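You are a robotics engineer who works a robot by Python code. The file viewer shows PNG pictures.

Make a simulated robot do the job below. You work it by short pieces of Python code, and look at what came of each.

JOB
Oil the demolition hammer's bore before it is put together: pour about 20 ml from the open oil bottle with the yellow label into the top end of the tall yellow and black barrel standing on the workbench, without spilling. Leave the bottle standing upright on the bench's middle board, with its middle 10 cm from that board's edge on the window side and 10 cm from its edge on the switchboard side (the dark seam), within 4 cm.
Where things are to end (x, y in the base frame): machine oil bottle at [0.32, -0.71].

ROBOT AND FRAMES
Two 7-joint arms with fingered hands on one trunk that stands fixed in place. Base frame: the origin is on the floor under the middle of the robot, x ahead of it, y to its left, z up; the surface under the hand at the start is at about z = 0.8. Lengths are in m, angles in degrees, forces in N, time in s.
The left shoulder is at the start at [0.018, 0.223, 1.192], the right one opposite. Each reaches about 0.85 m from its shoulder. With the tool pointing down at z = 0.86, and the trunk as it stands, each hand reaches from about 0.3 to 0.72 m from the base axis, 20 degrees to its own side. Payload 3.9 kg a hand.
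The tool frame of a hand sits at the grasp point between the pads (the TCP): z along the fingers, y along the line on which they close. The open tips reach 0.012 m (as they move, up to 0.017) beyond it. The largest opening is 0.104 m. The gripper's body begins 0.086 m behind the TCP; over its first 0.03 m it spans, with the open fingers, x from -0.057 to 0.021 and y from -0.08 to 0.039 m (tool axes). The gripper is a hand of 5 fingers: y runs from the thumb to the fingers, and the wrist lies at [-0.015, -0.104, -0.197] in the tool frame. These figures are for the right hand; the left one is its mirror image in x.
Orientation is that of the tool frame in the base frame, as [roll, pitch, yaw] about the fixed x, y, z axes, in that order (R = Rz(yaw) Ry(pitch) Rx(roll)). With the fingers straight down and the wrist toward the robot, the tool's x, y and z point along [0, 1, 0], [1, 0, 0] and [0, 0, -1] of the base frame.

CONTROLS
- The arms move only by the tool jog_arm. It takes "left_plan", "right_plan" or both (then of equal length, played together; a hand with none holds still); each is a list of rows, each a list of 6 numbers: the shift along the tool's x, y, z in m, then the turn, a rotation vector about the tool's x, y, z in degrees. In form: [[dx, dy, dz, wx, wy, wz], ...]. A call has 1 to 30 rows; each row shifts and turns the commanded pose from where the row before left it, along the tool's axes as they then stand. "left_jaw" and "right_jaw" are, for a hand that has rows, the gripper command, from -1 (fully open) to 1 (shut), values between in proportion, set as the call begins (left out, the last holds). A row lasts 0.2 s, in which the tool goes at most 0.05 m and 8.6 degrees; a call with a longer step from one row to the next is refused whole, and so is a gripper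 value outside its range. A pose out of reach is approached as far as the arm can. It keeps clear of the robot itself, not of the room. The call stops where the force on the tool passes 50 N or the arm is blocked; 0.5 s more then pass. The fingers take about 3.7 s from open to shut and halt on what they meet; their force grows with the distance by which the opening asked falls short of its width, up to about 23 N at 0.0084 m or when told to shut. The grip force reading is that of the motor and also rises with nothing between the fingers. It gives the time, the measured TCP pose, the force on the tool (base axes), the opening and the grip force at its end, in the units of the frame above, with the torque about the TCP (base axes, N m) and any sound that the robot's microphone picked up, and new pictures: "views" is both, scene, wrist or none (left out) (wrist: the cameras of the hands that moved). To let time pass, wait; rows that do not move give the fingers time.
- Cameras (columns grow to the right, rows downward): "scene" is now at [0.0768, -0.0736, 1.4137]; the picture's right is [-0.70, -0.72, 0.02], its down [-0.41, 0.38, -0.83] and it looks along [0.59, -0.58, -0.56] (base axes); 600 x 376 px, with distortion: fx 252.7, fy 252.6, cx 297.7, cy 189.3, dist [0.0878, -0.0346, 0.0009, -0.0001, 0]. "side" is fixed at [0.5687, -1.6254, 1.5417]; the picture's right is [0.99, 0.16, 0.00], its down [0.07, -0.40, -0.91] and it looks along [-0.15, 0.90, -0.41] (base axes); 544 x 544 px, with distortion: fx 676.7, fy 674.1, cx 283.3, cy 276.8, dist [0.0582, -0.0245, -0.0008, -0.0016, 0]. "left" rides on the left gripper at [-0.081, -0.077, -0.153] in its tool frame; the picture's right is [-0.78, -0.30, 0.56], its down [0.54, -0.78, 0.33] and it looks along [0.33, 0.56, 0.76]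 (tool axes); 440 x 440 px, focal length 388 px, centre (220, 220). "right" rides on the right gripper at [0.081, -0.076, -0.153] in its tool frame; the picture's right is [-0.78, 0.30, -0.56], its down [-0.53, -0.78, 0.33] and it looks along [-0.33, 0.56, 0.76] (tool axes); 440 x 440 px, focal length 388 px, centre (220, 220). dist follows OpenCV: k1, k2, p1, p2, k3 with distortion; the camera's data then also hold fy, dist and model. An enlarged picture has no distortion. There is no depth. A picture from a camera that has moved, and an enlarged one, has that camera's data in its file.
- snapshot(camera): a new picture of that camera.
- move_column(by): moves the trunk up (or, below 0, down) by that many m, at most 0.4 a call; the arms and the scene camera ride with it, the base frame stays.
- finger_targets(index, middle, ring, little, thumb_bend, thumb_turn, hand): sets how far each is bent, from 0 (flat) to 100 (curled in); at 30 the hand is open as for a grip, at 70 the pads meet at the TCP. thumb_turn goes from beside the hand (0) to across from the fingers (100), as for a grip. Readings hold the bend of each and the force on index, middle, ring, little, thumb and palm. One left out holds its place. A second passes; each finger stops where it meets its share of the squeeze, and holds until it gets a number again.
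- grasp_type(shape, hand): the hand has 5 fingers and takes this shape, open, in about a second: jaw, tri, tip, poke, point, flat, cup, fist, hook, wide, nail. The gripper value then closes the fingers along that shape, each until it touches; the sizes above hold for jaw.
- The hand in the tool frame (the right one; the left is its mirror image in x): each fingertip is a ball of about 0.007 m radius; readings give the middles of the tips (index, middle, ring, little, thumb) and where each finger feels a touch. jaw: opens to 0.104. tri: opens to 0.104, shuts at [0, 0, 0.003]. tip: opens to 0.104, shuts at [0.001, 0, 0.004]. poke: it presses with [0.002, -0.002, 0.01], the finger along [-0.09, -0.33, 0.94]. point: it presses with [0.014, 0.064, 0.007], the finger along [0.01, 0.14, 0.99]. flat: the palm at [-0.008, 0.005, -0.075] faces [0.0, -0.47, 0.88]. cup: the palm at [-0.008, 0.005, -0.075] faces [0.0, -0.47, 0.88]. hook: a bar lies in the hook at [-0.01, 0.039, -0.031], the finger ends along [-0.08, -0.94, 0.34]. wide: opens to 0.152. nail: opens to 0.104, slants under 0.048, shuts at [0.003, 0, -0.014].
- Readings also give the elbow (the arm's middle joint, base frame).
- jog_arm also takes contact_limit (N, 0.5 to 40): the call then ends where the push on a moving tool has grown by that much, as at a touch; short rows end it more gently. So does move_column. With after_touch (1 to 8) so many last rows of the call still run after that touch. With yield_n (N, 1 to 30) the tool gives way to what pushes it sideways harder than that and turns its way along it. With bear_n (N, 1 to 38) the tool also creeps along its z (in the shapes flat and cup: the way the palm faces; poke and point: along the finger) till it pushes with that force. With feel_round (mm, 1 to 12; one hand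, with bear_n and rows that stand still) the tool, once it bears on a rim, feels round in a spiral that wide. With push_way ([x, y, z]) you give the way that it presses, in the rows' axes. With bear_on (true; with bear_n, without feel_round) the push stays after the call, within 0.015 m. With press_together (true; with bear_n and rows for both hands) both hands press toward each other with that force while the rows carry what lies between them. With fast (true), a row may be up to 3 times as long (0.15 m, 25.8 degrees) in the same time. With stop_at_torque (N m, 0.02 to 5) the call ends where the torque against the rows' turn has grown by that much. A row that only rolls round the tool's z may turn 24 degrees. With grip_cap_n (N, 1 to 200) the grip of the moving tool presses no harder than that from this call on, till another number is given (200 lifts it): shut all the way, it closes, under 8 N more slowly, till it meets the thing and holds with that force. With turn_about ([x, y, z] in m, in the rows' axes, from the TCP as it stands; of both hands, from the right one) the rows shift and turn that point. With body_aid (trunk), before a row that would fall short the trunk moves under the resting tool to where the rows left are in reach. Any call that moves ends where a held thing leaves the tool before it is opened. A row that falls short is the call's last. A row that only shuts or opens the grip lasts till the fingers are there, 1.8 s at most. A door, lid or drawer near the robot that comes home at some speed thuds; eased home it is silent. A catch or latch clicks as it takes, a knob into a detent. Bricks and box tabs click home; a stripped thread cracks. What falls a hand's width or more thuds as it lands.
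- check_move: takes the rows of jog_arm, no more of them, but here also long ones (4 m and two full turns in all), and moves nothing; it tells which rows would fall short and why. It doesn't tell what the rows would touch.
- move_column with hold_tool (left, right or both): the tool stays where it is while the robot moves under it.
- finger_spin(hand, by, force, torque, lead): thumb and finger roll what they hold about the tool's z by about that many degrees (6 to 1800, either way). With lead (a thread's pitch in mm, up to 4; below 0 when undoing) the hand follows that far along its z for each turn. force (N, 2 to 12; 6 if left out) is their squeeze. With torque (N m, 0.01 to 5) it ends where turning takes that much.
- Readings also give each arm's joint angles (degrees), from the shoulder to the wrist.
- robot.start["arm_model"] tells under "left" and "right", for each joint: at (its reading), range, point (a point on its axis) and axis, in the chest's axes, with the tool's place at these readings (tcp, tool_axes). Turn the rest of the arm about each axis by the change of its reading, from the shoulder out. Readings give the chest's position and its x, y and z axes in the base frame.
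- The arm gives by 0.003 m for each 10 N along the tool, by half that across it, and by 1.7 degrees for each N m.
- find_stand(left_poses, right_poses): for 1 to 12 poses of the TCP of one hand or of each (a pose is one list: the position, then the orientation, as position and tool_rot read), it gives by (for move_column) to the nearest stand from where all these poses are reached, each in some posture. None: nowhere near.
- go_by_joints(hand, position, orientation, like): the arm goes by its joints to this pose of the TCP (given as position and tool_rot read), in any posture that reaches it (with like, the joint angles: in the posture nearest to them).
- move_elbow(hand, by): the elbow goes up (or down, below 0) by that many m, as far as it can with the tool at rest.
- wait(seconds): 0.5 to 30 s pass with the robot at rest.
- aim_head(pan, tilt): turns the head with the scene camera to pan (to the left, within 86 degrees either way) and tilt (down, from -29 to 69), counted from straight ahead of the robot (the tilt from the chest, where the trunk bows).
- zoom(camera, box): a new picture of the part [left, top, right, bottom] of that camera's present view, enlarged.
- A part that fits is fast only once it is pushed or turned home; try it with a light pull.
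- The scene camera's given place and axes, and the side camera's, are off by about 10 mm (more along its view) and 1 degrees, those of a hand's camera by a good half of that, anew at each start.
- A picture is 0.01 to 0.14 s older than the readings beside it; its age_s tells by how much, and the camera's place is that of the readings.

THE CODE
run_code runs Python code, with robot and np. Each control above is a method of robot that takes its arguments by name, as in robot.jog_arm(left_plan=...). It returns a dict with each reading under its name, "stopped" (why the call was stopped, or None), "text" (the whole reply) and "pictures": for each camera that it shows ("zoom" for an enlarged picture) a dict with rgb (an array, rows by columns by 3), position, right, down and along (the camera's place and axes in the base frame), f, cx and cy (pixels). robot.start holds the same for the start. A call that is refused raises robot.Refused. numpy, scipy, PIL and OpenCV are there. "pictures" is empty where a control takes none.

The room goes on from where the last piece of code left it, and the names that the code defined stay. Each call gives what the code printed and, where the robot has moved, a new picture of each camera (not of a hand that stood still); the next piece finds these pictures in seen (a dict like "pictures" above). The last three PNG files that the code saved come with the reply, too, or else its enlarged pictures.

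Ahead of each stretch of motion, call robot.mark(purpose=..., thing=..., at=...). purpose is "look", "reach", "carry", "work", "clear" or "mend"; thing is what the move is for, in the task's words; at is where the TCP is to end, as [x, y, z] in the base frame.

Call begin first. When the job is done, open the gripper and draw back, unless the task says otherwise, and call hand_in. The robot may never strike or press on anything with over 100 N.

Request:
begin()

```text
The code runs in /workdir/runs/start0.
time: 0.0
left_position: [0.3671, -0.0325, 1.3521]
left_tool_rot: [-179.9, 0.0, 90.0]
left_force: [0.1, -0.6, 0.1]
left_ft_torque: [0.0, -0.03, 0.03]
left_opening: 0.1036
left_grip_force: 0.1
left_shape: jaw
left_bend: [30.0, 30.0, 30.0, 30.0, 30.0, 97.0]
left_finger forces: [0.1, 0.0, 0.0, 0.0, 0.1, 0.1]
left_fingertips: [[-0.0058, 0.0582, 0.0026], [0.0114, 0.0593, 0.004], [0.0283, 0.0606, 0.0], [0.0432, 0.0573, -0.019], [0.0003, -0.0593, 0.0018]]
left_joint angles: [145.1, 11.2, -87.1, 84.1, 105.6, -97.5, 74.4]
left_elbow: [0.2084, 0.2674, 1.454]
right_position: [0.3713, -0.4604, 1.2964]
right_tool_rot: [-179.9, -0.1, 90.0]
right_force: [-0.3, -0.1, 1.1]
right_ft_torque: [-0.04, -0.05, 0.02]
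right_opening: 0.1034
right_grip_force: 0.1
right_shape: jaw
right_bend: [30.0, 30.0, 30.0, 30.0, 30.0, 97.0]
right_finger forces: [0.1, 0.1, 0.0, 0.1, 0.0, 0.0]
right_fingertips: [[0.006, 0.0579, 0.0028], [-0.0114, 0.059, 0.0043], [-0.0277, 0.0589, 0.0011], [-0.0427, 0.0575, -0.0186], [0.0001, -0.0591, 0.002]]
right_joint angles: [17.2, 126.9, 5.5, 92.5, 125.1, -71.6, 5.6]
right_elbow: [-0.0177, -0.4851, 1.3871]
trunk travel left (down, up): [-0.307, 0.084]
chest position: [-0.0229, -0.0025, 1.1926]
chest axes: [[0.9996, 0.0003, -0.027], [-0.0002, 1.0, 0.002], [0.027, -0.002, 0.9996]]
head pan, tilt: [-44.1, 32.9]
at 0 s; pictures: scene, right, left, side
```

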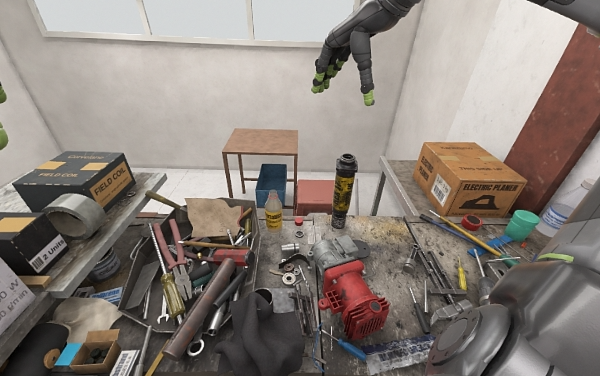

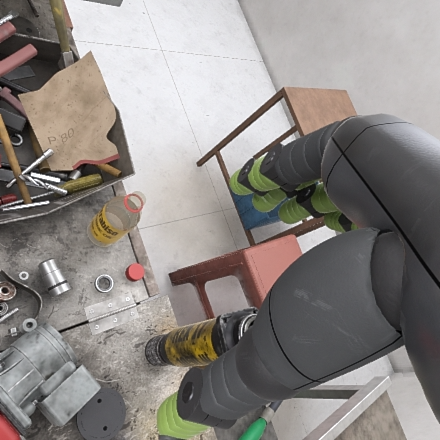

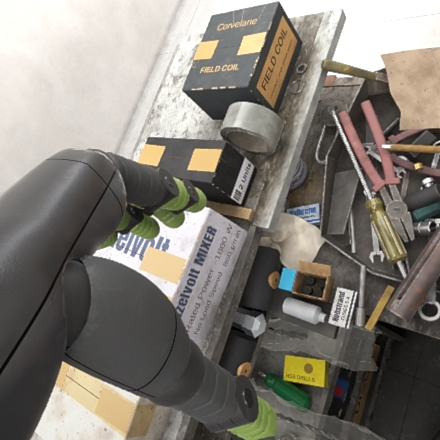

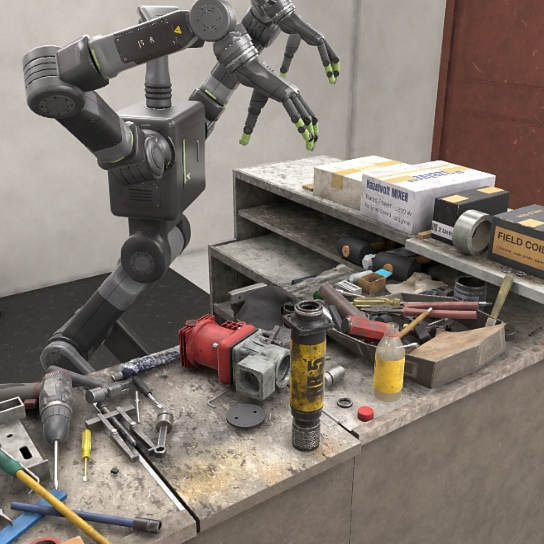

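```python
import cv2, json
from PIL import Image
print({k:v for k,v in robot.start.items() if k not in('pictures','text')})
for k,p in robot.start['pictures'].items():
    print(k,{a:b for a,b in p.items() if a!='rgb'})
z1=robot.zoom(camera='side',box=[260,280,440,460])
z2=robot.zoom(camera='scene',box=[250,140,370,260])
z3=robot.zoom(camera='right',box=[60,170,280,390])
for i,z in enumerate([z1,z2,z3]):
    p=z['pictures']['zoom']; print({a:b for a,b in p.items() if a!='rgb'},p['rgb'].shape)
    Image.fromarray(p['rgb']).save(f'z{i}.png')
```

```text
{'stopped': None, 'time': 0.0, 'left_position': [0.3671, -0.0325, 1.3521], 'left_tool_rot': [-179.9, 0.0, 90.0], 'left_force': [0.1, -0.6, 0.1], 'left_ft_torque': [0.0, -0.03, 0.03], 'left_opening': 0.1036, 'left_grip_force': 0.1, 'left_shape': 'jaw', 'left_bend': [30.0, 30.0, 30.0, 30.0, 30.0, 97.0], 'left_finger forces': [0.1, 0.0, 0.0, 0.0, 0.1, 0.1], 'left_fingertips': [[-0.0058, 0.0582, 0.0026], [0.0114, 0.0593, 0.004], [0.0283, 0.0606, 0.0], [0.0432, 0.0573, -0.019], [0.0003, -0.0593, 0.0018]], 'left_joint angles': [145.1, 11.2, -87.1, 84.1, 105.6, -97.5, 74.4], 'left_elbow': [0.2084, 0.2674, 1.454], 'right_position': [0.3713, -0.4604, 1.2964], 'right_tool_rot': [-179.9, -0.1, 90.0], 'right_force': [-0.3, -0.1, 1.1], 'right_ft_torque': [-0.04, -0.05, 0.02], 'right_opening': 0.1034, 'right_grip_force': 0.1, 'right_shape': 'jaw', 'right_bend': [30.0, 30.0, 30.0, 30.0, 30.0, 97.0], 'right_finger forces': [0.1, 0.1, 0.0, 0.1, 0.0, 0.0], 'right_fingertips': [[0.006, 0.0579, 0.0028], [-0.0114, 0.059, 0.0043], [-0.0277, 0.0589, 0.0011], [-0.0427, 0.0575, -0.0186], [0.0001, -0.0591, 0.002]], 'right_joint angles': [17.2, 126.9, 5.5, 92.5, 125.1, -71.6, 5.6], 'right_elbow': [-0.0177, -0.4851, 1.3871], 'trunk travel left (down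, up)': [-0.307, 0.084], 'chest position': [-0.0229, -0.0025, 1.1926], 'chest axes': [[0.9996, 0.0003, -0.027], [-0.0002, 1.0, 0.002], [0.027, -0.002, 0.9996]], 'head pan, tilt': [-44.1, 32.9], 'arm_model': {'left': {'at': [145.08, 11.23, -87.15, 84.07, 105.6, -97.5, 74.4], 'range': [[-66.0, 170.0], [-23.0, 147.0], [-147.0, 147.0], [2.0, 144.0], [-164.0, 164.0], [-115.0, 115.0], [-172.0, 172.0]], 'point': [[0.0403, 0.1559, 0.0003], [0.0403, 0.2254, 0.0002], [0.0955, 0.2447, 0.0792], [0.2257, 0.2701, 0.2673], [0.2491, 0.1838, 0.3092], [0.2755, -0.0124, 0.3651], [0.3098, -0.0125, 0.3221]], 'axis': [[-0.0001, -1.0, 0.002], [-0.8198, 0.0012, 0.5726], [-0.5617, -0.1963, -0.8037], [0.8243, -0.0499, -0.5639], [-0.1281, 0.9538, -0.2718], [-0.7528, -0.272, -0.5995], [-0.6234, 0.0022, 0.7819]], 'slides': [False, False, False, False, False, False, False], 'tcp': [0.3853, -0.028, 0.1708], 'tool_axes': [[-0.0011, 1.0, -0.0037], [0.9996, 0.0012, 0.0273], [0.0274, -0.0037, -0.9996]]}, 'right': {'at': [17.15, 126.87, 5.5, 92.52, 125.09, -71.59, 5.6], 'range': [[-66.0, 170.0], [-23.0, 147.0], [-147.0, 147.0], [2.0, 144.0], [-164.0, 164.0], [-115.0, 115.0], [-172.0, 172.0]], 'point': [[0.0403, -0.1512, 0.0009], [0.0403, -0.2207, 0.0011], [0.0229, -0.2992, 0.0576], [0.0009, -0.4812, 0.1967], [0.0887, -0.4881, 0.2415], [0.2811, -0.4689, 0.3116], [0.3153, -0.469, 0.2686]], 'axis': [[-0.0001, -1.0, 0.002], [-0.9556, -0.0005, -0.2947], [-0.1769, -0.7988, 0.575], [-0.3262, 0.5987, 0.7315], [0.9355, 0.0933, 0.3408], [0.0764, -0.9951, 0.0626], [0.6227, -0.0014, -0.7824]], 'slides': [False, False, False, False, False, False, False], 'tcp': [0.3907, -0.4543, 0.1172], 'tool_axes': [[-0.0001, 1.0, -0.0019], [0.9996, 0.0001, 0.0265], [0.0265, -0.0019, -0.9996]]}}}
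scene {'position': array([ 0.0768, -0.0736,  1.4137]), 'right': array([-0.6952, -0.7186,  0.0173]), 'down': array([-0.4131,  0.3797, -0.8277]), 'along': array([ 0.5882, -0.5826, -0.5609]), 'f': 252.7, 'cx': 297.7, 'cy': 189.3, 'fy': 252.6, 'dist': array([ 0.0878, -0.0346,  0.0009, -0.0001,  0.    ]), 'model': 'radial', 'age_s': 0.028}
right {'position': array([ 0.2956, -0.378 ,  1.451 ]), 'right': array([ 0.2961, -0.7772,  0.5552]), 'down': array([-0.7769, -0.5341, -0.3333]), 'along': array([ 0.5556, -0.3327, -0.762 ]), 'f': 388.4, 'cx': 220.0, 'cy': 220.0, 'age_s': 0.027}
left {'position': array([ 0.29  , -0.1145,  1.5052]), 'right': array([-0.2935, -0.777 , -0.557 ]), 'down': array([-0.7772,  0.5332, -0.3343]), 'along': array([ 0.5567,  0.3347, -0.7603]), 'f': 388.4, 'cx': 220.0, 'cy': 220.0, 'age_s': 0.024}
side {'position': array([ 0.5687, -1.6254,  1.5417]), 'right': array([0.987, 0.161, 0.   ]), 'down': array([ 0.0653, -0.4003, -0.9141]), 'along': array([-0.1472,  0.9021, -0.4055]), 'f': 676.7, 'cx': 283.3, 'cy': 276.8, 'fy': 674.1, 'dist': array([ 0.0582, -0.0245, -0.0008, -0.0016,  0.    ]), 'model': 'radial', 'age_s': 0.073}
{'position': array([ 0.5687, -1.6254,  1.5417]), 'right': array([0.987, 0.161, 0.   ]), 'down': array([ 0.0653, -0.4003, -0.9141]), 'along': array([-0.1472,  0.9021, -0.4055]), 'f': 2044.5, 'cx': 70.9, 'cy': -9.9, 'age_s': 0.073} (544, 544, 3)
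{'position': array([ 0.0768, -0.0736,  1.4137]), 'right': array([-0.6952, -0.7186,  0.0173]), 'down': array([-0.4131,  0.3797, -0.8277]), 'along': array([ 0.5882, -0.5826, -0.5609]), 'f': 797.3, 'cx': 261.6, 'cy': 155.0, 'age_s': 0.028} (377, 600, 3)
{'position': array([ 0.2956, -0.378 ,  1.451 ]), 'right': array([ 0.2961, -0.7772,  0.5552]), 'down': array([-0.7769, -0.5341, -0.3333]), 'along': array([ 0.5556, -0.3327, -0.762 ]), 'f': 776.9, 'cx': 320.0, 'cy': 100.0, 'age_s': 0.027} (440, 440, 3)
at 0 s; pictures: z0.png, z1.png, z2.png
```

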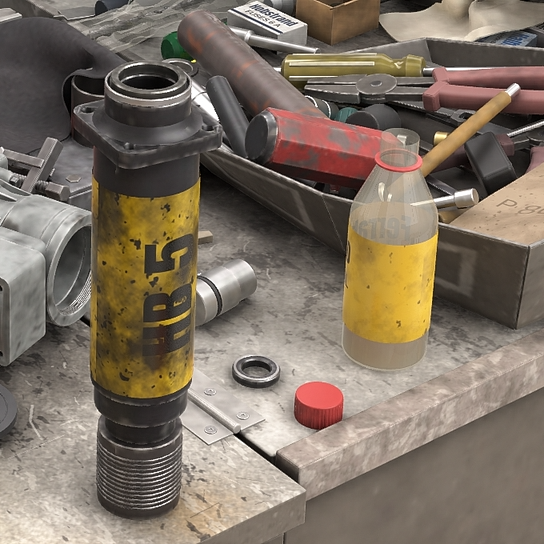

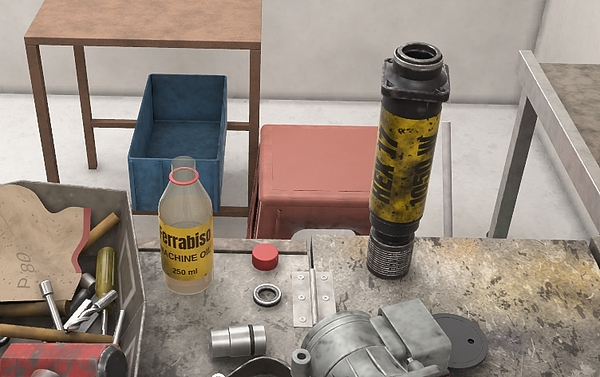

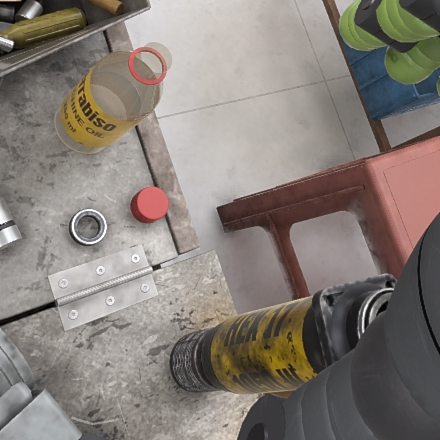

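```python
Z={}
def zm(name,cam,box):
    z=robot.zoom(camera=cam,box=box); p=z['pictures']['zoom']; Z[name]=p
    Image.fromarray(p['rgb']).save(name+'.png'); print(name,p['rgb'].shape,p['f'],p['cx'],p['cy']); return p
Z['s0']=z1['pictures']['zoom'];Z['c0']=z2['pictures']['zoom'];Z['r0']=z3['pictures']['zoom']
zm('sb','side',[343,315,433,405])
zm('cb','scene',[235,182,315,234])
zm('rb','right',[78,180,152,254])
```

```text
sb (544, 544, 3) 4083.3 -358.8 -231.2
cb (377, 600, 3) 1836.9 463.7 52.9
rb (440, 440, 3) 2309.7 844.3 237.8
at 0 s; pictures: sb.png, cb.png, rb.png
```

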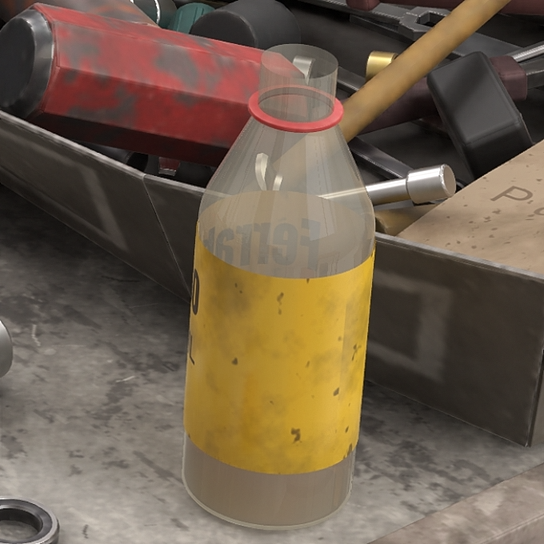

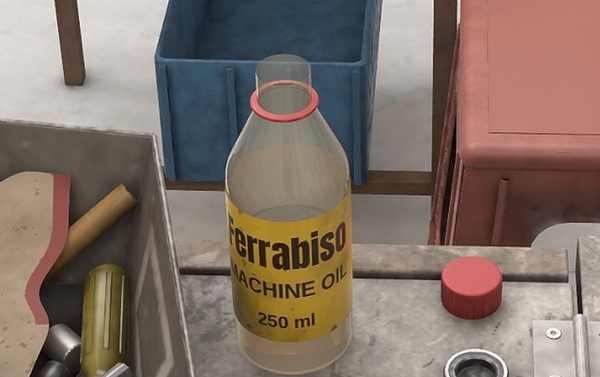

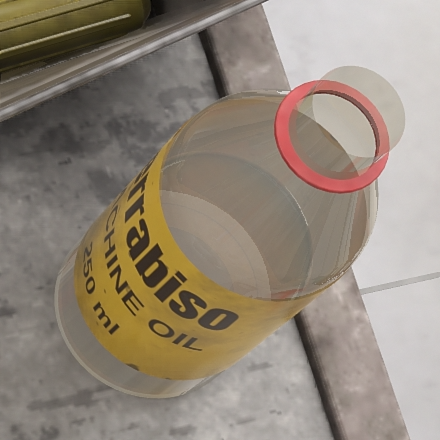

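```python
def ray(p,u,v):
    if 'dist' in p:
        K=np.array([[p['f'],0,p['cx']],[0,p.get('fy',p['f']),p['cy']],[0,0,1]])
        x,y=cv2.undistortPoints(np.array([[[u,v]]],float),K,np.array(p['dist']))[0,0]
    else:
        x=(u-p['cx'])/p['f'];y=(v-p['cy'])/p['f']
    d=p['right']*x+p['down']*y+p['along'];return np.array(p['position']),d/np.linalg.norm(d)
def tri(*obs):
    A=np.zeros((3,3));b=np.zeros(3);rs=[ray(*o) for o in obs]
    for o,d in rs:
        M=np.eye(3)-np.outer(d,d);A+=M;b+=M@o
    X=np.linalg.solve(A,b)
    return X.round(4),[round(float(np.linalg.norm(np.cross(X-o,d))),4) for o,d in rs]
def onz(p,u,v,z):
    o,d=ray(p,u,v);return (o+d*(z-o[2])/d[2]).round(4)
def proj(p,X):
    X=np.atleast_2d(X)-p['position'];x=X@p['right'];y=X@p['down'];z=X@p['along'];x=x/z;y=y/z
    if 'dist' in p:
        k1,k2,p1,p2,k3=p['dist'];r2=x*x+y*y;k=1+k1*r2+k2*r2*r2
        x,y=x*k+2*p1*x*y+p2*(r2+2*x*x),y*k+p1*(r2+2*y*y)+2*p2*x*y
    return np.c_[p['f']*x+p['cx'],p.get('fy',p['f'])*y+p['cy']]
print('ring',tri((Z['sb'],295,109),(Z['cb'],284.5,101),(Z['rb'],332,136)))
print('ring',tri((Z['sb'],295,109),(Z['cb'],284.5,101)),tri((Z['sb'],295,109),(Z['rb'],332,136)),tri((Z['cb'],284.5,101),(Z['rb'],332,136)))
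print('top',tri((Z['sb'],299,62),(Z['cb'],283,71),(Z['rb'],360,111)))
print('base',tri((Z['sb'],267,485),(Z['cb'],294,334),(Z['rb'],140,312)))
print('cap top',tri((Z['s0'],319,394),(Z['c0'],265,252),(Z['r0'],150,203)))
print('oring',tri((Z['s0'],256,368),(Z['c0'],267,293),(Z['r0'],88,226)))
print('barrel top',tri((Z['s0'],148,80),(Z['c0'],418,53)))
zm('st','side',[265,285,355,375])
zm('ct','scene',[310,145,380,190])
zm('rt','right',[135,280,275,400])
```

```text
ring (array([ 0.5979, -0.4721,  0.9336]), [0.0141, 0.011, 0.0155])
ring (array([ 0.5956, -0.4849,  0.9336]), [0.0081, 0.0081]) (array([ 0.6   , -0.4629,  0.923 ]), [0.012, 0.012]) (array([ 0.581 , -0.458 ,  0.9649]), [0.0074, 0.0074])
top (array([ 0.598 , -0.4721,  0.9503]), [0.014, 0.0106, 0.0153])
base (array([ 0.5977, -0.4717,  0.7927]), [0.0136, 0.0127, 0.0159])
cap top (array([ 0.5587, -0.5535,  0.8072]), [0.0124, 0.0116, 0.0148])
oring (array([ 0.5172, -0.5166,  0.7969]), [0.0124, 0.0117, 0.015])
barrel top (array([ 0.4585, -0.6669,  1.0653]), [0.0057, 0.0057])
st (544, 544, 3) 4079.6 111.1 -49.9
ct (377, 600, 3) 2119.2 -93.6 370.7
rt (440, 440, 3) 1220.8 267.1 -157.1
at 0 s; pictures: st.png, ct.png, rt.png
```

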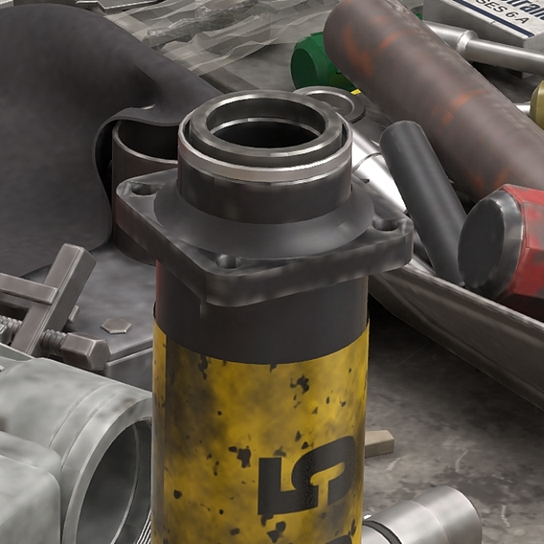

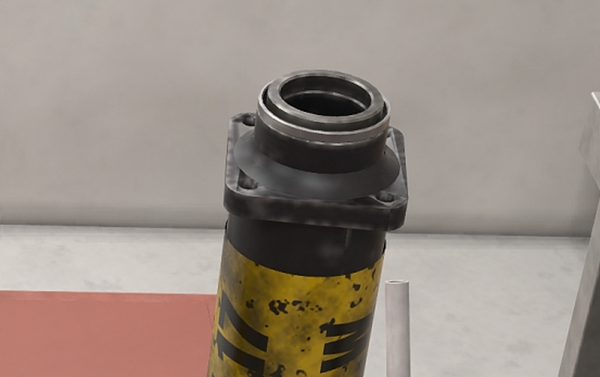

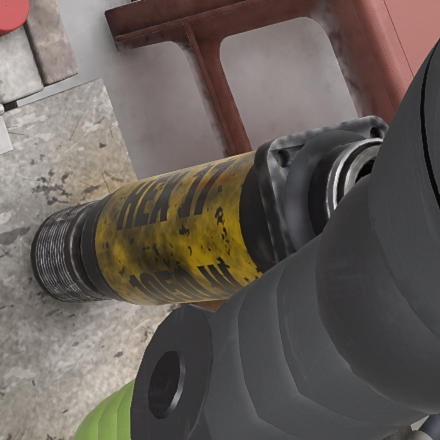

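```python
from scipy.spatial.transform import Rotation as Rot
def Rm(rpy): return Rot.from_euler('xyz',rpy,degrees=True).as_matrix()
def tips(r,h): return np.array(r[h+'_position'])+np.array(r[h+'_fingertips'])@Rm(r[h+'_tool_rot']).T
S=robot.start
def draw(p,pts,name,rad=None):
    im=p['rgb'].copy()
    for X,(u,v) in zip(np.atleast_2d(pts),proj(p,pts)):
        r=3 if rad is None else int(rad*p['f']/((X-p['position'])@p['along']))
        cv2.circle(im,(int(round(u)),int(round(v))),r,(255,0,0),1)
    Image.fromarray(im).save(name+'.png')
zm('sf','side',[235,75,325,165]); draw(Z['sf'],tips(S,'right'),'sf',0.007); print(proj(Z['sf'],tips(S,'right')))
zm('sl','side',[260,10,350,100]); draw(Z['sl'],tips(S,'left'),'sl',0.007); print(proj(Z['sl'],tips(S,'left')))
zm('cf','scene',[295,55,391,115]); draw(Z['cf'],tips(S,'right'),'cf',0.007); print(proj(Z['cf'],tips(S,'right')))
```

```text
sf (544, 544, 3) 4098.3 291.4 1220.9
[[468.3444881  347.3496914 ]
 [464.60651331 365.6471654 ]
 [457.30260137 366.67178524]
 [446.72145618 306.54442019]
 [ 65.33763678 334.47311936]]
sl (544, 544, 3) 4109.7 140.3 1614.1
[[446.30448815 355.27104981]
 [453.39041741 353.53159938]
 [461.26016657 337.16292688]
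 [457.82084256 280.43938535]
 [137.63787459 344.22499759]]
cf (377, 600, 3) 1605.0 17.1 838.7
[[102.99912525 222.35643154]
 [138.02250185 218.18540779]
 [173.05707754 200.09583202]
 [211.84730548 129.18079033]
 [435.19225549 296.70664018]]
at 0 s; pictures: sf.png, sl.png, cf.png
```

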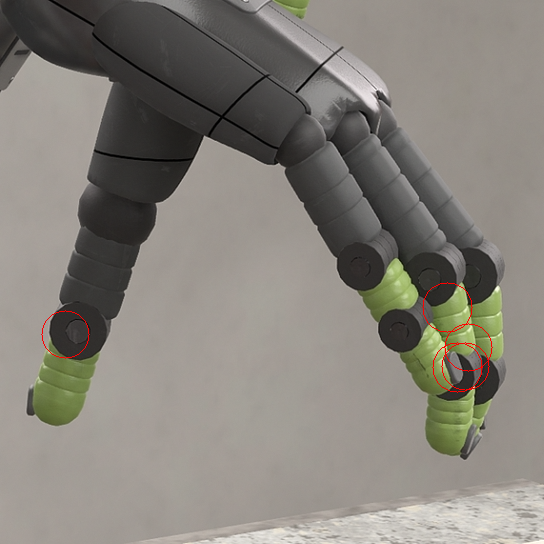

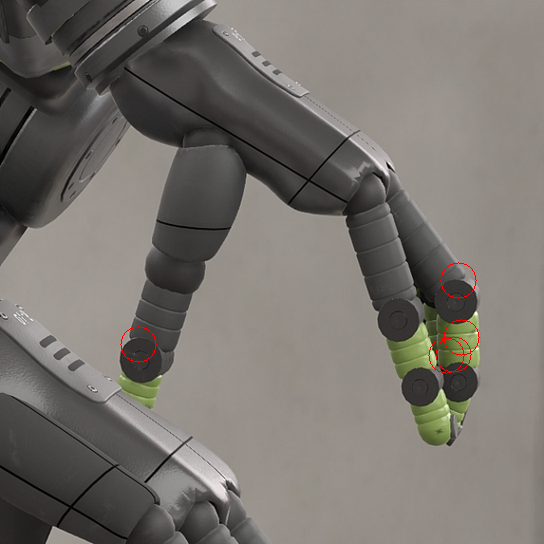

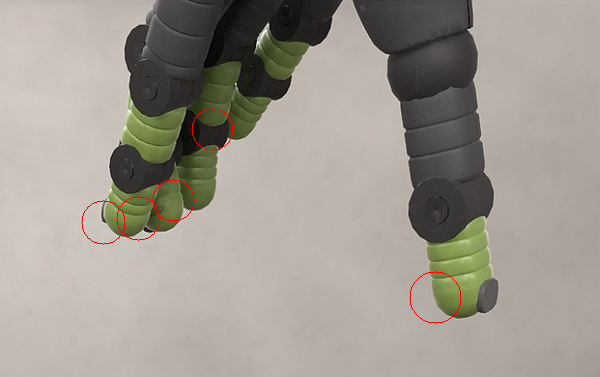

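```python
zm('rf','right',[220,130,350,260]); draw(Z['rf'],tips(S,'right'),'rf',0.007); print(proj(Z['rf'],tips(S,'right')))
zm('lf','left',[95,150,225,280]); draw(Z['lf'],tips(S,'left'),'lf',0.007); print(proj(Z['lf'],tips(S,'left')))
zm('rA','right',[0,220,220,440]); draw(Z['rA'],tips(S,'right'),'rA',0.007); print(proj(Z['rA'],tips(S,'right')))
```

```text
rf (440, 440, 3) 1314.7 0.0 304.6
[[  68.78985667  241.77789998]
 [ 141.69286096  295.65609813]
 [ 222.15634789  339.89505628]
 [ 366.08330722  356.79953859]
 [-151.93934812 1006.61881784]]
lf (440, 440, 3) 1314.7 423.1 236.9
[[350.34321393 162.33169973]
 [277.88931143 215.73042177]
 [190.04224875 254.09130547]
 [ 50.59769212 279.79672934]
 [567.59140834 930.06507526]]
rA (440, 440, 3) 776.9 440.0 0.0
[[480.65021651 -37.12367042]
 [523.73102889  -5.28524938]
 [571.27958217  20.85702383]
 [656.33081416  30.84644522]
 [350.21398071 414.84629161]]
at 0 s; pictures: rf.png, lf.png, rA.png
```

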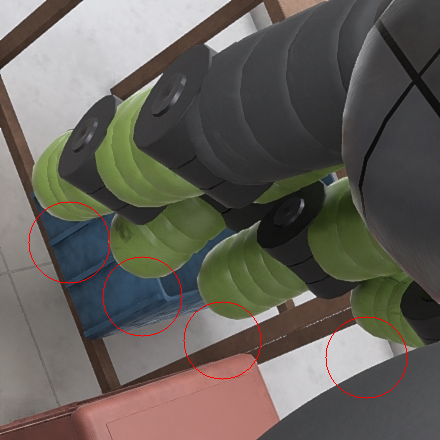

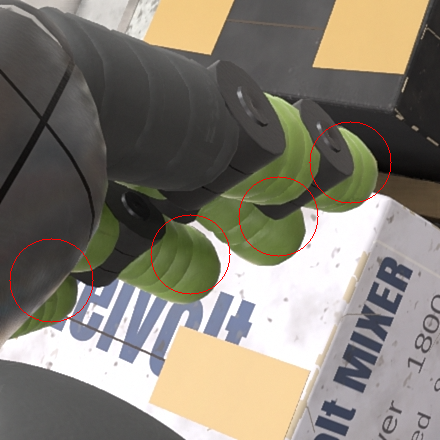

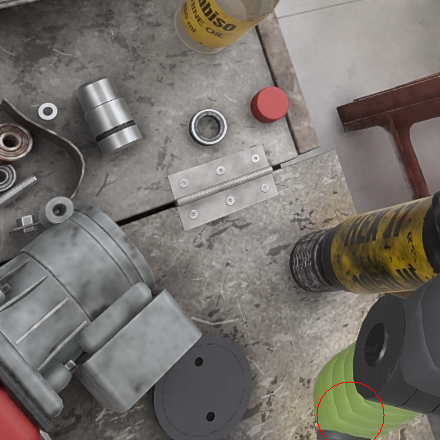

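```python
zm('sA','side',[200,340,380,520])
zm('cA','scene',[270,205,420,299])
zm('sB','side',[330,240,520,430])
```

```text
sA (544, 544, 3) 2048.2 251.5 -191.1
cA (377, 600, 3) 1026.2 112.3 -62.0
sB (544, 544, 3) 1934.5 -131.3 105.4
at 0 s; pictures: sA.png, cA.png, sB.png
```

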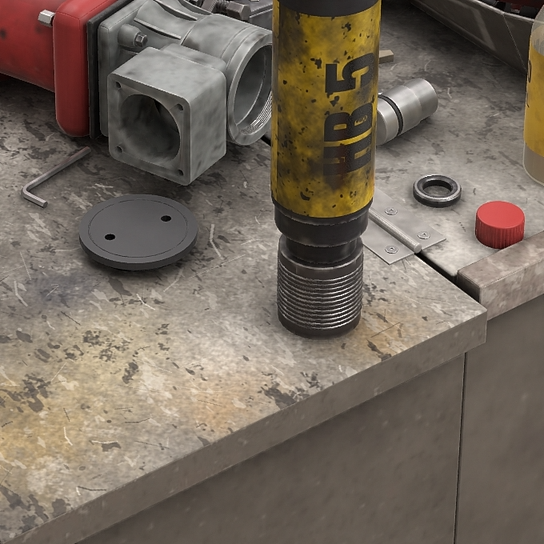

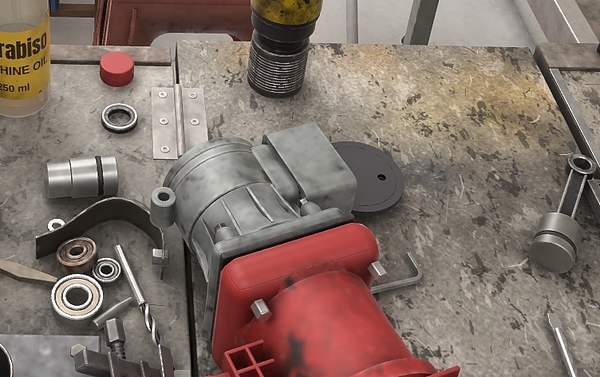

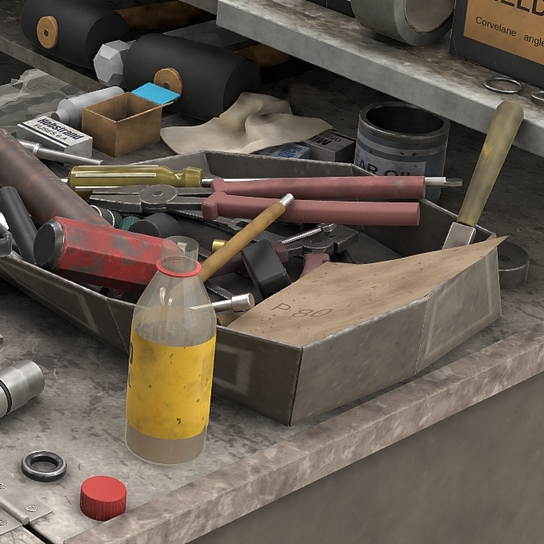

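```python
zm('cB','scene',[130,185,300,292])
zm('rB','right',[0,20,220,240])
zm('lB','left',[250,40,440,280])
```

```text
cB (377, 600, 3) 901.5 586.0 15.1
rB (440, 440, 3) 776.9 440.0 400.0
lB (440, 440, 3) 712.1 36.7 330.0
at 0 s; pictures: cB.png, rB.png, lB.png
```

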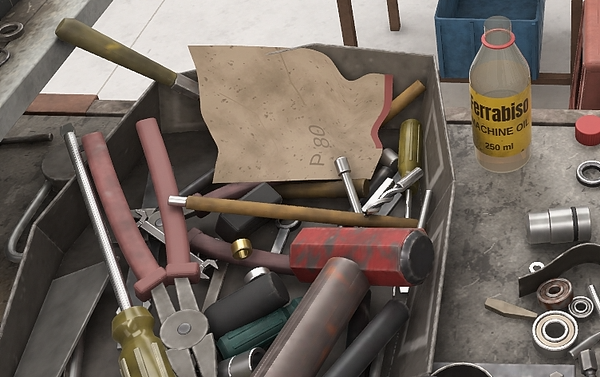

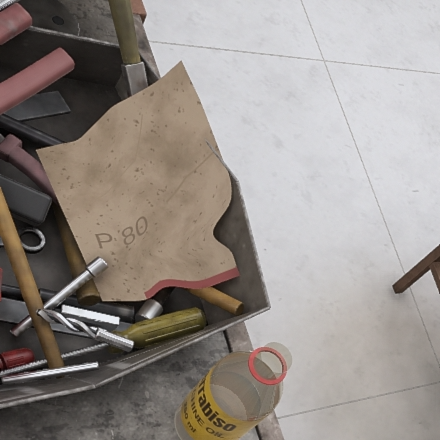

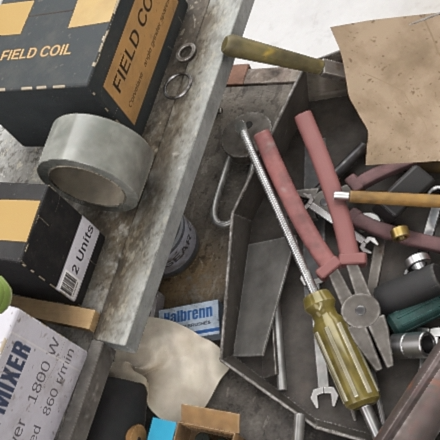

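```python
from scipy.optimize import least_squares
CAM={'s':0,'c':1,'r':2,'l':3}
Z['sS']=S['pictures']['side'];Z['cS']=S['pictures']['scene'];Z['rS']=S['pictures']['right'];Z['lS']=S['pictures']['left']
def corr(name,par=None):
    par=PAR if par is None else par
    p=dict(Z[name]);q=par[CAM[name[0]]*6:CAM[name[0]]*6+6]
    Rc=np.c_[p['right'],p['down'],p['along']]
    p['position']=p['position']+Rc@q[:3];R2=Rc@Rot.from_rotvec(q[3:]).as_matrix()
    p['right'],p['down'],p['along']=R2.T;return p
tr=tips(S,'right');tl=tips(S,'left')
known=[('sf',tr[4],56,403,4),('sf',tr[2],446,435,4),('sf',tr[3],436,374,6),('sl',tl[0],434,428,4),
('cf',tr[0],126,216,4),('cf',tr[1],161,212,4),('cf',tr[2],196,192,4),('cf',tr[3],238,121,5),('cf',tr[4],458,292,4),
('rf',tr[0],75,180,7),('rf',tr[1],150,238,7),('rf',tr[2],236,281,7),('rf',tr[3],388,303,9),('rA',tr[4],348,392,12),
('lf',tl[0],337,171,7),('lf',tl[1],266,226,7),('lf',tl[2],182,265,7)]
feats={
'ring':[('sb',295,109,2),('cb',284.5,101,1.5),('rb',332,136,2)],
'mouth':[('sb',299,62,2),('cb',283,71,2),('rb',360,111,3)],
'cap':[('s0',319,394,1.5),('c0',265,252,1),('r0',150,203,1.5),('cb',472,274,2)],
'oring':[('s0',256,367,1.5),('c0',267,293,1),('r0',88,226,1)],
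'btop':[('st',265.5,123,2),('ct',325,95,1.5)],
'h1':[('sA',424,235,1.5),('cA',163,95,1),('rA',255,158,1)],
'h2':[('sA',391,249,1.5),('cA',192,95,1),('rA',265,188,1)],
'h3':[('sA',392,211,1.5),('cA',164,121,1),('rA',220,170,1)],
'd1':[('sA',110,237,1.5),('cA',382,177,1),('rA',210.5,416.5,1)],
'd2':[('sA',166,218,1.5),('rA',199,361.5,1)],
'sand1':[('sB',506,236,2),('cB',188,46,1),('rB',181,61,1),('lB',331,27,1.5)],
'sand2':[('cB',213,182,1),('rB',37,149,1),('lB',366,165,1.5)],
'stick':[('sB',290,198,2),('cB',170,201,1.5),('lB',335,196,1.5)],
'rivet':[('sB',157,194,2),('cB',184,328,1.5),('lB',361,309,1.5)],
'traycorner':[('sB',302,348,2),('cB',433,56,1.5),('rB',270,308,1.5)],
'sock':[('sB',243,303,2),('cB',342,165,1.5),('rB',97,267,1.5)],
'brass':[('cB',241,247,2),('lB',401,232,2),('sB',219,246,3)],
'washer':[('cA',57,225,1),('rA',47,111,1)],
'corner':[('sA',486,309,2),('cA',177,41,1.5),('rA',336,150,1.5)],
}
def BA():
    global PAR,F
    names=list(feats)
    x0=np.r_[np.zeros(24),np.concatenate([tri(*[(Z[o[0]],o[1],o[2]) for o in feats[n]])[0] for n in names])]
    sig=np.r_[[.008,.008,.015,*np.radians([.8,.8,.8])]*2,[.005,.005,.008,*np.radians([.5,.5,.5])]*2]
    def res(x,v=False):
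        r=[x[:24]/sig];cc={}
        def C(n):
            if n not in cc: cc[n]=corr(n,x)
            return cc[n]
        for n,X,u,w,s in known:
            e=proj(C(n),X)[0]-[u,w];r.append(e/s)
            if v:print(n,e.round(1),end='; ')
        for i,f in enumerate(names):
            X=x[24+3*i:27+3*i]
            if v:print('\n',f,X.round(4),end=' ')
            for n,u,w,s in feats[f]:
                e=proj(C(n),X)[0]-[u,w];r.append(e/s)
                if v:print(n,e.round(1),end=' ')
        return np.concatenate(r)
    sol=least_squares(res,x0,loss='soft_l1',f_scale=2,x_scale=0.01);PAR=sol.x[:24];res(sol.x,True)
    F={n:sol.x[24+3*i:27+3*i] for i,n in enumerate(names)}
    cov=np.linalg.inv(sol.jac.T@sol.jac);sd=np.sqrt(np.diag(cov))
    print();print(np.c_[PAR.reshape(4,6)[:,:3]*1000,np.degrees(PAR.reshape(4,6)[:,3:])].round(2))
    print({n:(sd[24+3*i:27+3*i]*1000).round(1).tolist() for i,n in enumerate(names) if n in('ring','btop')})
BA()
```

```text
sf [ 0.  -1.7]; sf [-0.9  0.9]; sf [-1.2  2.5]; sl [1.5 0. ]; cf [ 1.2 -0.6]; cf [ 0.3 -1.2]; cf [-0.4  0.5]; cf [-3.7  1. ]; cf [ 0.3 -0.4]; rf [0.4 1.2]; rf [1.1 0.8]; rf [-1.4  4.1]; rf [-2.9 -3.4]; rA [ 3. -1.]; lf [-0.3  2.2]; lf [ 0.3 -0.9]; lf [-1.4 -2.4]; 
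 ring [ 0.5942 -0.465   0.9403] sb [-0.3  0.1] cb [-0.1  0.1] rb [ 0.3 -0.2] 
 mouth [ 0.5943 -0.4651  0.9569] sb [-0.3  0.5] cb [-0.  -0.9] rb [-0.7 -0.3] 
 cap [ 0.5551 -0.545   0.8148] s0 [-0.3 -0.4] c0 [ 0.  -0.1] r0 [ 1.9 -0.4] cb [-0.4  2. ] 
 oring [ 0.5134 -0.5073  0.8052] s0 [-0.1 -0.3] c0 [-0.2  0.5] r0 [ 0.4 -0. ] 
 btop [ 0.4554 -0.6445  1.0719] st [ 0.6 -0.3] ct [0.4 0.3] 
 h1 [ 0.5094 -0.5563  0.8009] sA [-0.1  0.2] cA [-0.4 -0.3] rA [-0.1  0.4] 
 h2 [ 0.491  -0.5749  0.8013] sA [0.5 0. ] cA [ 0.8 -0.1] rA [-0.4 -0.4] 
 h3 [ 0.4868 -0.5339  0.801 ] sA [-0.6  0.1] cA [-0.4 -0.1] rA [0.2 0.1] 
 d1 [ 0.321  -0.6065  0.8116] sA [-0.   0.2] cA [-0.2 -0.3] rA [-0.2  0.1] 
 d2 [ 0.3509 -0.5813  0.812 ] sA [ 0.1 -0. ] rA [-0.  0.] 
 sand1 [ 0.8379 -0.2787  0.8926] sB [ 1.4 -1.6] cB [0.4 0.3] rB [0.  0.1] lB [-0.1  0.5] 
 sand2 [ 0.7135 -0.2308  0.8349] cB [-0.4 -0. ] rB [-0.1  0.3] lB [ 0.4 -0.7] 
 stick [ 0.6839 -0.1868  0.8655] sB [-0.7  0.5] cB [-0.4 -0.1] lB [ 0.1 -0.4] 
 rivet [ 0.579  -0.1462  0.8414] sB [0.4 0.1] cB [-0.1 -0.3] lB [0.1 0.5] 
 traycorner [ 0.6812 -0.4523  0.8789] sB [-0.2  0.5] cB [ 0.8 -0.3] rB [-0.4 -0.9] 
 sock [ 0.6469 -0.3224  0.8406] sB [-0.3 -0.6] cB [0.3 1.2] rB [ 0.9 -0.6] 
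 brass [ 0.6304 -0.2154  0.8322] cB [ 0.2 -0.2] lB [-0.3  0.3] sB [-0.   0.1] 
 washer [ 0.4653 -0.3949  0.8031] cA [-0.3 -0.1] rA [0.  0.3] 
 corner [ 0.552  -0.6215  0.7983] sA [0.6 0.3] cA [ 0.6 -1.1] rA [-1.4  0.1] 
[[ 0.37 -0.98 -4.67  0.82  0.2  -0.32]
 [-8.01 -2.46 -8.08 -0.77  0.    0.03]
 [-1.04  8.49  8.54 -0.21  0.09  0.24]
 [ 0.43 -1.48 -6.21  0.    0.56  0.18]]
{'ring': [2.2, 2.1, 2.6], 'btop': [1.5, 2.5, 1.7]}
at 0 s; pictures: none, as the robot has not moved
```

```python
def ortho(p,z,x0=0.1,x1=0.8,y0=-0.95,y1=-0.15,res=0.001):
    xs=np.arange(x1,x0,-res);ys=np.arange(y1,y0,-res)
    X,Y=np.meshgrid(xs,ys,indexing='ij');uv=proj(p,np.c_[X.ravel(),Y.ravel(),np.full(X.size,z)]).astype(np.float32)
    im=cv2.remap(p['rgb'],uv[:,0].reshape(X.shape),uv[:,1].reshape(X.shape),cv2.INTER_CUBIC)
    P=lambda x,y:(int((y1-y)/res),int((x1-x)/res))
    for x in np.arange(0.1,0.81,0.1): cv2.line(im,P(x,y0),P(x,y1),(0,255,255),1);cv2.putText(im,f'x{x:.1f}',P(x,y1),0,0.4,(255,255,0))
    for y in np.arange(-0.9,-0.1,0.1): cv2.line(im,P(x0,y),P(x1,y),(0,255,255),1);cv2.putText(im,f'y{y:.1f}',P(x1-0.015,y),0,0.4,(255,255,0))
    cv2.circle(im,P(.32,-.71),28,(255,0,0),1);cv2.circle(im,P(.5942,-.465),28,(255,0,0),1);cv2.circle(im,P(.4554,-.6445),28,(255,0,0),1)
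    return im
Image.fromarray(ortho(corr('sS'),0.8)).save('o1.png');Image.fromarray(ortho(corr('cS'),0.8)).save('o2.png')
def circ(c,r,R=np.eye(3),n=72):
    a=np.linspace(0,2*np.pi,n);return np.array(c)+np.c_[r*np.cos(a),r*np.sin(a),0*a]@R.T
def over(name,curves,sc=1):
    p=corr(name);im=cv2.resize(p['rgb'],None,fx=sc,fy=sc,interpolation=cv2.INTER_CUBIC)
    for cv in curves:
        for u,v in proj(p,cv):
            if 0<=u*sc<im.shape[1] and 0<=v*sc<im.shape[0]: cv2.circle(im,(int(round(u*sc)),int(round(v*sc))),1,(0,0,255),-1)
    return im
B=np.array([0.5942,-0.465])
cs=[circ([*B,z],r) for z,r in[(0.8,.028),(0.817,.028),(0.884,.028),(0.903,.028),(0.9403,.0145),(0.957,.012)]]
def hcat(ims):
    h=max(i.shape[0] for i in ims);return np.hstack([np.pad(i,((0,h-i.shape[0]),(0,0),(0,0))) for i in ims])
Image.fromarray(hcat([over('sb',cs)[:,130:430],over('cb',cs,1.5)[:,280:600],over('rb',cs,1.25)])).save('ov.png')
```

```text
at 0 s; pictures: o1.png, o2.png, ov.png
```

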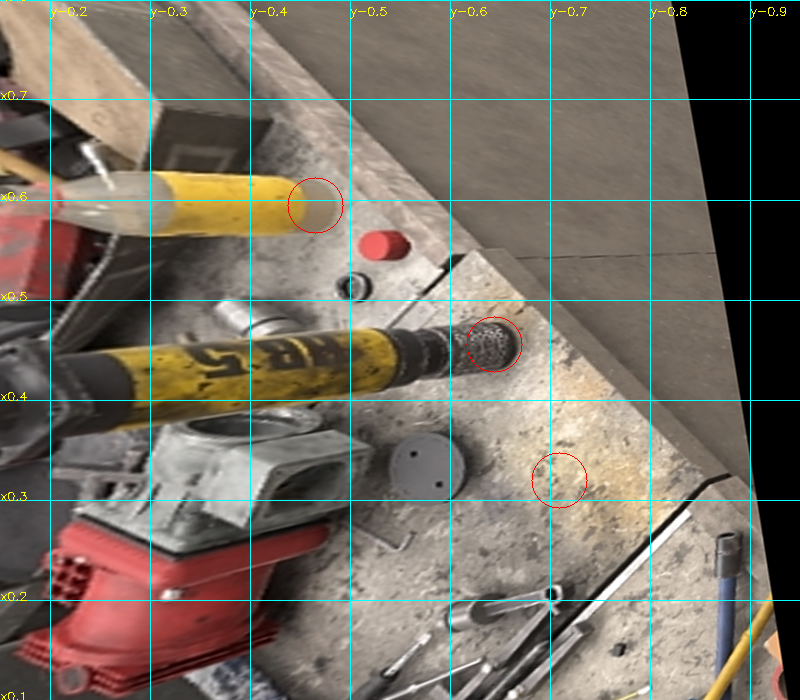

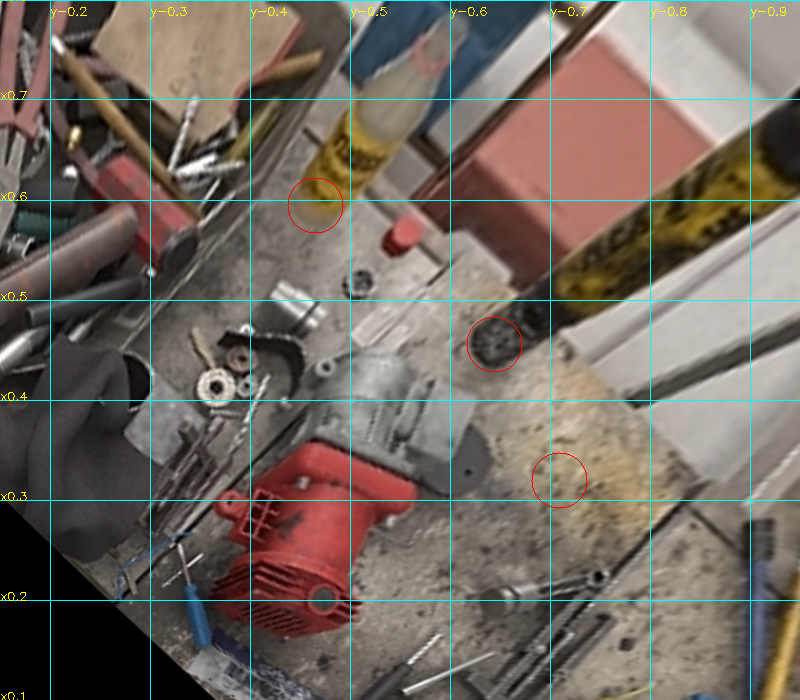

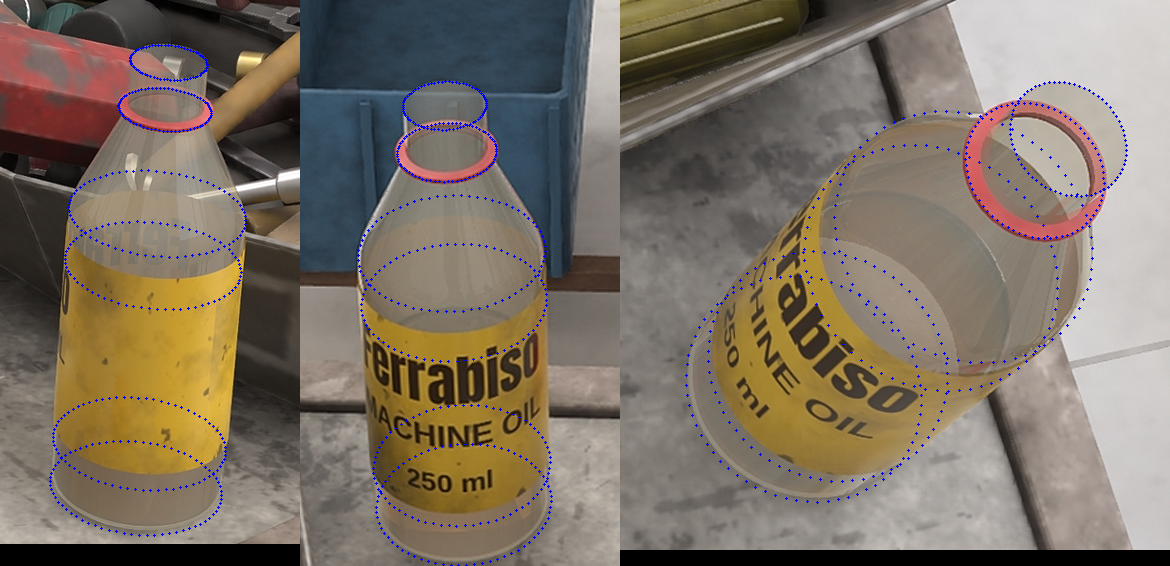

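```python
def zavg(name,cam,box,n=6):
    ps=[robot.zoom(camera=cam,box=box)['pictures']['zoom'] for _ in range(n)]
    p=dict(ps[-1]);p['rgb']=np.mean([q['rgb'].astype(float) for q in ps],0).round().astype(np.uint8);Z[name]=p;return p
def enh(im,lo=70,hi=190): return np.clip((im.astype(float)-lo)*255/(hi-lo),0,255).astype(np.uint8)
zavg('sb2','side',[343,315,433,405]);zavg('cb2','scene',[235,182,315,234]);zavg('rb2','right',[78,180,152,254])
Image.fromarray(enh(cv2.resize(Z['sb2']['rgb'][20:544,150:410],None,fx=2,fy=2,interpolation=cv2.INTER_CUBIC),50,180)).save('a.png')
Image.fromarray(hcat([enh(cv2.resize(Z['cb2']['rgb'][40:,200:380],None,fx=2.6,fy=2.6,interpolation=cv2.INTER_CUBIC)),enh(cv2.resize(Z['rb2']['rgb'],None,fx=2,fy=2,interpolation=cv2.INTER_CUBIC))])).save('b.png')
cs=[circ([*B,z],r,n=40) for z,r in[(0.8015,.0275),(0.864,.026),(0.895,.0277)]]
Image.fromarray(hcat([over('sb2',cs)[:,130:430],over('cb2',cs,1.5)[:,280:600],over('rb2',cs,1.25)])).save('ov.png')
```

```text
at 0 s; pictures: a.png, b.png, ov.png
```

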